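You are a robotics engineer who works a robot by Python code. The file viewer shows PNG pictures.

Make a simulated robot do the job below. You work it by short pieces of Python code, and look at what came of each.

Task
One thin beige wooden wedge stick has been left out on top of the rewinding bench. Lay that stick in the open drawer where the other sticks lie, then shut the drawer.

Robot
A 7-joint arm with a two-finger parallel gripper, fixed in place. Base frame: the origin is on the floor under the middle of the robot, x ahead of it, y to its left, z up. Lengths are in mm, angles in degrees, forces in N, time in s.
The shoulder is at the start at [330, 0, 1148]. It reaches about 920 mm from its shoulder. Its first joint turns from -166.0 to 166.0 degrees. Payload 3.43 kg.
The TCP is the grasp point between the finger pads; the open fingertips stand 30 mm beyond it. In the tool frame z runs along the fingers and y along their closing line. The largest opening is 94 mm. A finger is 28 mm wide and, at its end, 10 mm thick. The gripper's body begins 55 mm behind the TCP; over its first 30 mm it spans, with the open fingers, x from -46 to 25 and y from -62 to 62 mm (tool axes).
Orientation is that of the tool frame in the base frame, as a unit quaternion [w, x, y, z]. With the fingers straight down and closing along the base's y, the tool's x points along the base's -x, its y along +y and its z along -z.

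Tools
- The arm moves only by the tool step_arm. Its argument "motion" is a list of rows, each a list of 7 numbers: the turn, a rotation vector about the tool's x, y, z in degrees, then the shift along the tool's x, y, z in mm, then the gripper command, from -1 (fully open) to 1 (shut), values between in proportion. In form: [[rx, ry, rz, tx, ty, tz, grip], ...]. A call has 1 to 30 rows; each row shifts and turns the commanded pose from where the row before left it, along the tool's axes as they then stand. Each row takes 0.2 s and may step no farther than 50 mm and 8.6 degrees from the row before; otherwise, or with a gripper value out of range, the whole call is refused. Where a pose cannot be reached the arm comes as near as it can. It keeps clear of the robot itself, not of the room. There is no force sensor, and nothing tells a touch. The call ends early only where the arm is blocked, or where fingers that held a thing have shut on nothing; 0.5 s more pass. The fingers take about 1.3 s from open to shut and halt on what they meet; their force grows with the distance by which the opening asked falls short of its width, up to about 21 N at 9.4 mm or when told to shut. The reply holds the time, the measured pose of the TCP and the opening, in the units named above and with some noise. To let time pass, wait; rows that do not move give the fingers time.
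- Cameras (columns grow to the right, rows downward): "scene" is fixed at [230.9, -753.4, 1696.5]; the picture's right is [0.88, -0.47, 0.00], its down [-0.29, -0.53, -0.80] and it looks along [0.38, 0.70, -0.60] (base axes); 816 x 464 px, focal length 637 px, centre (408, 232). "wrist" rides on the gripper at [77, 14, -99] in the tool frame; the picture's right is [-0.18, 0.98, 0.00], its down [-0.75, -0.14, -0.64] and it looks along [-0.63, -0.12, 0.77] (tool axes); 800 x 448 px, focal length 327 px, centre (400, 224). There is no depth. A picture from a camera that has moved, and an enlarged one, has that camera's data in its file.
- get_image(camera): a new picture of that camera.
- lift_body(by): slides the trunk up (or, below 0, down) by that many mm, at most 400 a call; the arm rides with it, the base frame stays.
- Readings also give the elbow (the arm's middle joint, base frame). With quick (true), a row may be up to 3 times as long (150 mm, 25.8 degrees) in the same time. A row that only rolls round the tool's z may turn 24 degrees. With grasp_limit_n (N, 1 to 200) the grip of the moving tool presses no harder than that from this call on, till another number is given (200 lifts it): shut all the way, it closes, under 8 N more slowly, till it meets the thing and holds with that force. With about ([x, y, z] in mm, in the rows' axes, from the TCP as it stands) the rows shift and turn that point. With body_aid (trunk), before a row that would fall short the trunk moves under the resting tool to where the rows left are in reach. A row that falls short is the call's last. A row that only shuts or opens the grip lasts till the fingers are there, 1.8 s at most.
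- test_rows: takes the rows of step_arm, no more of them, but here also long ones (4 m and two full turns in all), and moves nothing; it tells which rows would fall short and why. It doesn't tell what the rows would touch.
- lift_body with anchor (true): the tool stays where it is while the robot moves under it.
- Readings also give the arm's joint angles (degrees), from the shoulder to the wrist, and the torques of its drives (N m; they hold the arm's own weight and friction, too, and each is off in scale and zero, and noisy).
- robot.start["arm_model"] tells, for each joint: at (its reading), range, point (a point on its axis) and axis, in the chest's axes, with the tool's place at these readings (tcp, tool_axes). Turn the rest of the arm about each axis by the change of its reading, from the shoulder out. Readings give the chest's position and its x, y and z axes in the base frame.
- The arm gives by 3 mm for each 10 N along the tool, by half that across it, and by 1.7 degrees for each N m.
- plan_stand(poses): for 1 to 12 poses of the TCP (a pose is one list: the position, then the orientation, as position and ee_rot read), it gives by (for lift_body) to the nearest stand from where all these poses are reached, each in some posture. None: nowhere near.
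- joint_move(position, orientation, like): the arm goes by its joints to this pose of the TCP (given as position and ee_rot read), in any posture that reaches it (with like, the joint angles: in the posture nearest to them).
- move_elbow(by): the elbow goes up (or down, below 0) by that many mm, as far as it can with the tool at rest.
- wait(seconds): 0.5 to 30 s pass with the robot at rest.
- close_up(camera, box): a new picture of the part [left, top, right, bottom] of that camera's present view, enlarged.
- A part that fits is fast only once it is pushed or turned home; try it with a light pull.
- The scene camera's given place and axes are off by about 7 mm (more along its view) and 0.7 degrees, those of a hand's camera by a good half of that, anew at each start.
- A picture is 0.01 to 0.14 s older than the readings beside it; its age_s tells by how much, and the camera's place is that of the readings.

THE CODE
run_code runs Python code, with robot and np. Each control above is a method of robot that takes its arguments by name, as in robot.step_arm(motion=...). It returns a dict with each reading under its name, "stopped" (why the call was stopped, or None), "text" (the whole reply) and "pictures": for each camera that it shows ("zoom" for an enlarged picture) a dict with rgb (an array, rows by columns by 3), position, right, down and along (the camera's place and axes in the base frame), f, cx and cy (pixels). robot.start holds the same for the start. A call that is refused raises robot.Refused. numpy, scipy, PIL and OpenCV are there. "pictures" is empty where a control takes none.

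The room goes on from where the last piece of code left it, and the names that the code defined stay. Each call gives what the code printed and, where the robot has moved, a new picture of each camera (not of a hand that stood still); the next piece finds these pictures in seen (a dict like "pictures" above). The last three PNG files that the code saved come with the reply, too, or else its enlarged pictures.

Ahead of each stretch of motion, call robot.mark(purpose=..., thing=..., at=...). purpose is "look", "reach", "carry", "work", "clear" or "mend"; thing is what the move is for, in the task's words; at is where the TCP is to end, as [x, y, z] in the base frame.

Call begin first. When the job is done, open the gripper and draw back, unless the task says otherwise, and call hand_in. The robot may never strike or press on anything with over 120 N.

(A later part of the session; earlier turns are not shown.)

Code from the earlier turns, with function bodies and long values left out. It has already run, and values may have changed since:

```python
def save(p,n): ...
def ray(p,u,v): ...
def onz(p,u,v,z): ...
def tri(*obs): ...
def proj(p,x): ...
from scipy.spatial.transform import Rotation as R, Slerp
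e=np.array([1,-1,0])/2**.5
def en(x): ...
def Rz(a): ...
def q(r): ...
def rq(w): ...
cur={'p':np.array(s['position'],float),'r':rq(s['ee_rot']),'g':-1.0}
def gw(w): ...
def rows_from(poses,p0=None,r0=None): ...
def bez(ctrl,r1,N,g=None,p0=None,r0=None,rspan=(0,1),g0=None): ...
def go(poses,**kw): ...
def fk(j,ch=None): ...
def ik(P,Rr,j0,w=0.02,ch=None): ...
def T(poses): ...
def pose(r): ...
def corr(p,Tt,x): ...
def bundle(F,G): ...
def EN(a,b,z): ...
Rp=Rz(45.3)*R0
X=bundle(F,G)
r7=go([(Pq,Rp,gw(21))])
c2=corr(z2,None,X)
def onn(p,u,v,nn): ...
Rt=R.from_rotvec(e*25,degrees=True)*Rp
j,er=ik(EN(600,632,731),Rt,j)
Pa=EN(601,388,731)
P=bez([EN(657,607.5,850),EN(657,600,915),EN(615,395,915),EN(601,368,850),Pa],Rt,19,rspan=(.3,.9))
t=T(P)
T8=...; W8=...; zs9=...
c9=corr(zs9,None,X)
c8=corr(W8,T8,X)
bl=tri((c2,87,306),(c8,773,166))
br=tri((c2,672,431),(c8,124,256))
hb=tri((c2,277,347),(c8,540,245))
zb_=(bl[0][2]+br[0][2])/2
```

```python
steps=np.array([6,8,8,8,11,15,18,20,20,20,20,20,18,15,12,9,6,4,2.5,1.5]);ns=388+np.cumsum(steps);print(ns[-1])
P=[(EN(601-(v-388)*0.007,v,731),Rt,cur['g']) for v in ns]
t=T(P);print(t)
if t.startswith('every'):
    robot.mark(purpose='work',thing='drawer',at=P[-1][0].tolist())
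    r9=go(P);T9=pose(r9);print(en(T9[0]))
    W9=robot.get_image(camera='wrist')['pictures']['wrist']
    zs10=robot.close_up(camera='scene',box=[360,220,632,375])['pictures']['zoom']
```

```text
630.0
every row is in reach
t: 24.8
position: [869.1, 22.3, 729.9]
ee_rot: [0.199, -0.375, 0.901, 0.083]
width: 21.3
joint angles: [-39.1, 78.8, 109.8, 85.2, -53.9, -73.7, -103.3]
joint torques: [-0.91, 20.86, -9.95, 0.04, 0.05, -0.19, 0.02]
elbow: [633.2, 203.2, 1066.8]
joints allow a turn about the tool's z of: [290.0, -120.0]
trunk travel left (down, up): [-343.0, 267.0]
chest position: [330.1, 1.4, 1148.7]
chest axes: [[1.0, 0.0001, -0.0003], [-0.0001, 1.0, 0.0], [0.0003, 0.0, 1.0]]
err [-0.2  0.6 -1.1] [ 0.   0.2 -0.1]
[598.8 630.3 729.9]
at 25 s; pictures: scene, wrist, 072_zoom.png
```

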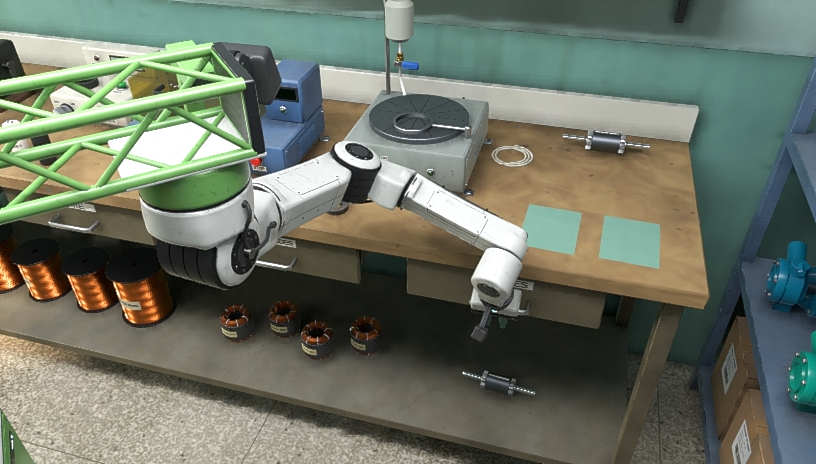

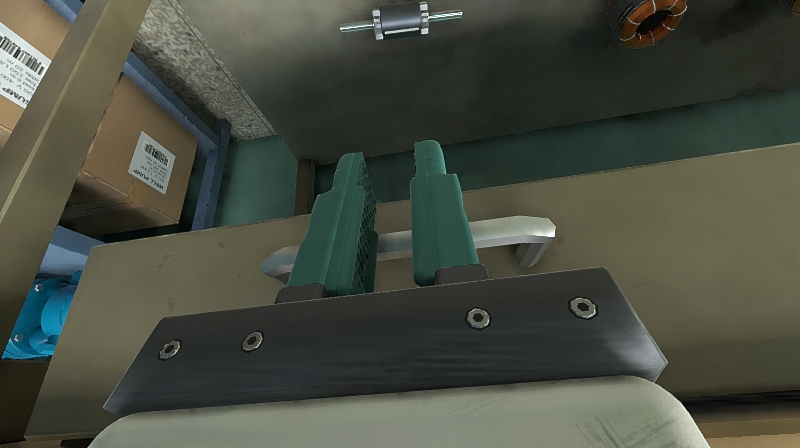

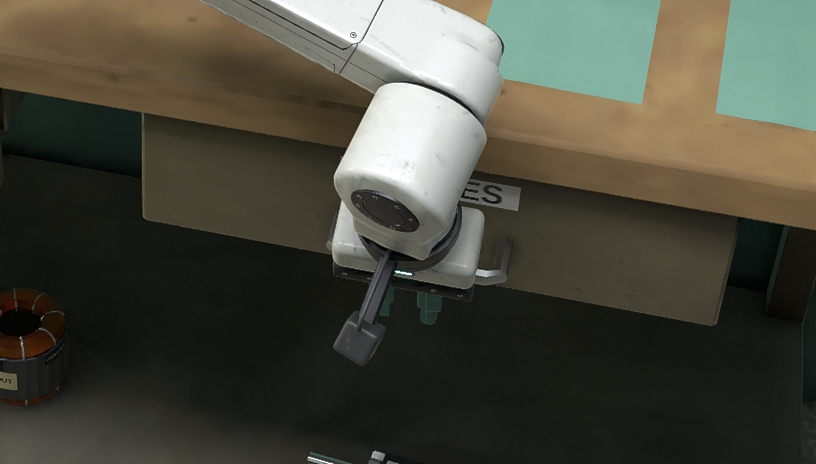

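```python
zz=robot.close_up(camera='scene',box=[320,245,456,322])['pictures']['zoom'];cz=corr(zz,None,X)
def edge(zz,us):
    cz=corr(zz,None,X);g=zz['rgb'].astype(float).sum(2);out=[]
    for ee in us:
        u,v=proj(cz,EN(ee,687,zb_));u=int(round(u));v=int(round(v))
        col=g[v-20:v+20,u-2:u+3].mean(1);d=np.diff(col);k=np.argmin(d)
        w=-d[k-1:k+2];vv=v-20+k+1+(w@[-1,0,1])/w.sum()
        out.append(en(onz(cz,u+.5,vv,zb_))[:2])
    return np.array(out)
print(edge(zz,[190,210,230,250,400,420,450,480]))
c10=corr(zs10,None,X);print(en(onz(c10,714,325,zb_)),en(onz(c10,144,218,zb_)))
```

```text
[[190.7 685.3]
 [211.  685.4]
 [230.8 685.5]
 [250.8 685.7]
 [400.7 685.7]
 [420.5 685.9]
 [450.5 686.3]
 [480.2 686.4]]
[815.7 690.6 693.8] [387.1 687.3 693.8]
at 25 s; pictures: 074_zoom.png
```

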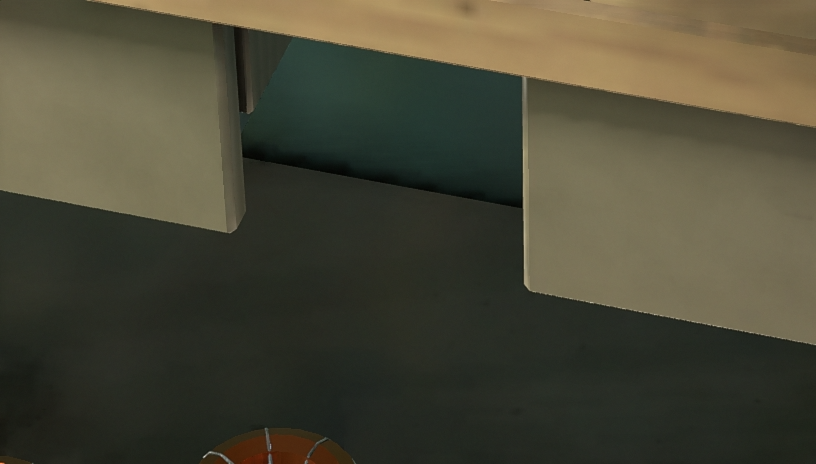

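```python
Pe=EN(599.3,632.5,731)
robot.mark(purpose='work',thing='drawer',at=Pe.tolist())
r10=go([(Pe,Rt,cur['g'])])
Pb=EN(600,500,800)
P=bez([EN(599.5,570,733),Pb],Rt,7)
P=[(p,r,g if i<2 else -1.0) for i,(p,r,g) in enumerate(P)]
robot.mark(purpose='clear',thing='drawer',at=Pb.tolist())
r11=go(P)
zz=robot.close_up(camera='scene',box=[320,245,456,322])['pictures']['zoom']
print(edge(zz,[190,210,230,250,400,420,450,480]))
zs11=robot.close_up(camera='scene',box=[360,220,632,375])['pictures']['zoom']
print(edge(zs11,[720,760,790]),edge(zs10,[720,760,790]))
```

```text
t: 25.4
position: [869.5, 22.4, 729.9]
ee_rot: [0.198, -0.375, 0.902, 0.082]
width: 20.9
joint angles: [-39.2, 78.8, 109.8, 85.1, -54.0, -73.6, -103.1]
joint torques: [-1.34, 22.26, -10.54, -1.07, 0.9, -0.08, -0.01]
elbow: [633.2, 203.2, 1066.8]
joints allow a turn about the tool's z of: [290.0, -120.0]
trunk travel left (down, up): [-343.0, 267.0]
chest position: [329.9, 1.2, 1148.8]
chest axes: [[1.0, -0.0002, -0.0001], [0.0002, 1.0, 0.0], [0.0001, 0.0, 1.0]]
err [-1.5 -1.1 -1.1] [-0.1  0.2 -0.1]
t: 27.3
position: [777.5, -70.5, 800.2]
ee_rot: [0.202, -0.375, 0.901, 0.083]
width: 93.9
joint angles: [-34.4, 82.5, 105.5, 106.4, -56.3, -90.3, -121.8]
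joint torques: [0.28, 16.38, -9.32, 1.55, -0.75, -0.07, 0.1]
elbow: [651.3, 176.9, 1089.1]
joints allow a turn about the tool's z of: [310.0, -80.0]
trunk travel left (down, up): [-343.0, 267.0]
chest position: [329.8, 0.2, 1147.8]
chest axes: [[1.0, 0.0, -0.0002], [0.0, 1.0, 0.0], [0.0002, 0.0, 1.0]]
err [-0.3  0.2  0.2] [ 0.2 -0.1 -0.1]
[[190.7 685.3]
 [211.  685.4]
 [230.7 685.5]
 [250.8 685.7]
 [400.4 686.6]
 [420.3 686.8]
 [450.4 686.7]
 [480.  687.1]]
[[720.3 688.9]
 [760.  689.1]
 [789.9 689.5]] [[720.4 688.1]
 [760.  688.3]
 [790.  688.6]]
at 27 s; pictures: scene, wrist, 077_zoom.png, 078_zoom.png
```

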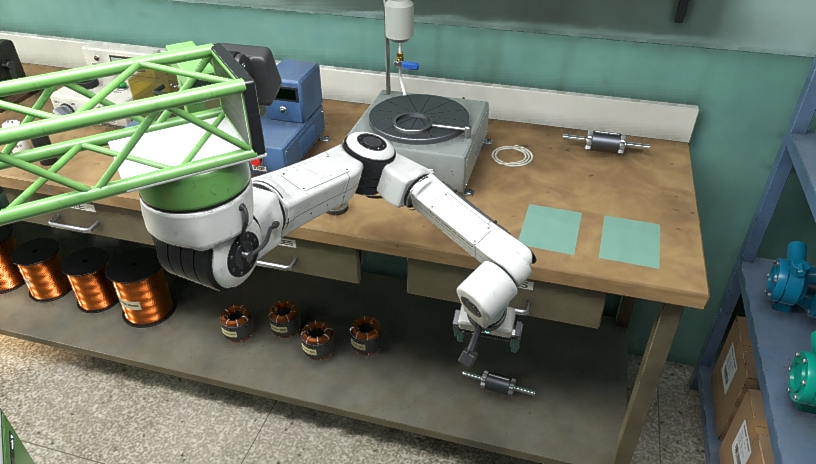

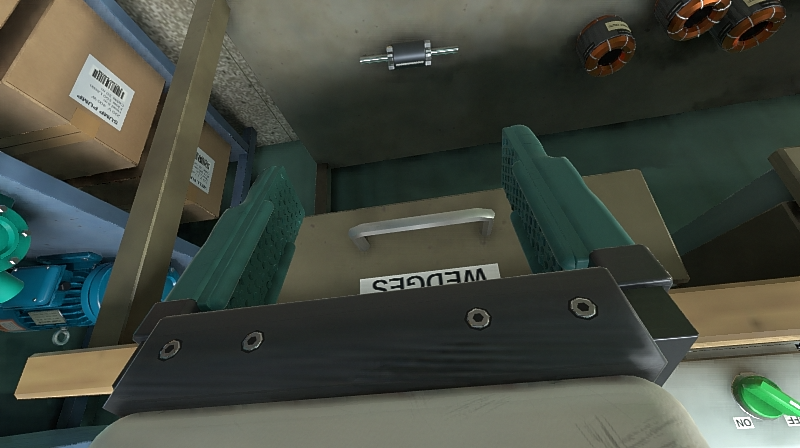

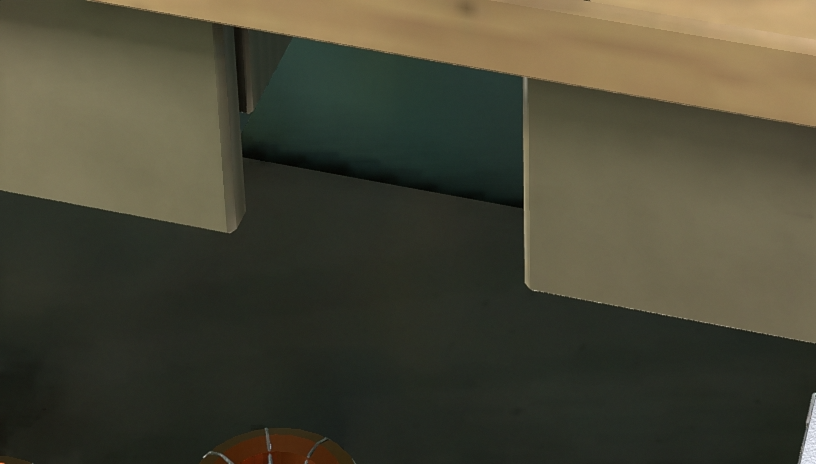

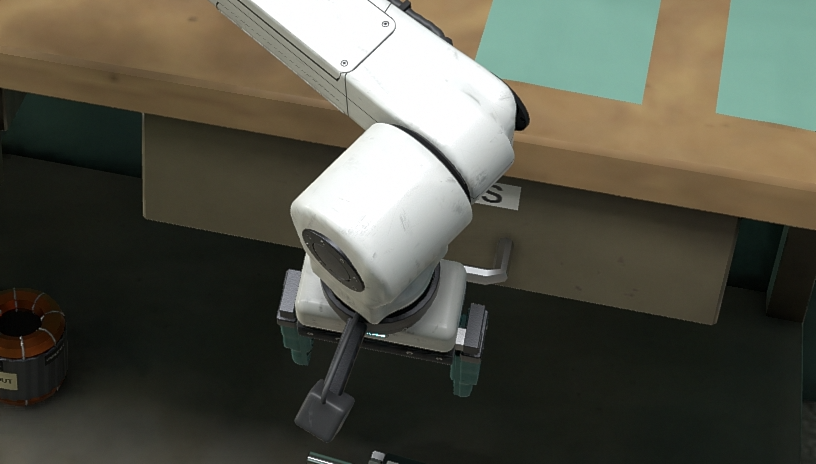

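Request:
hand_in()

```text
Handed in.
```

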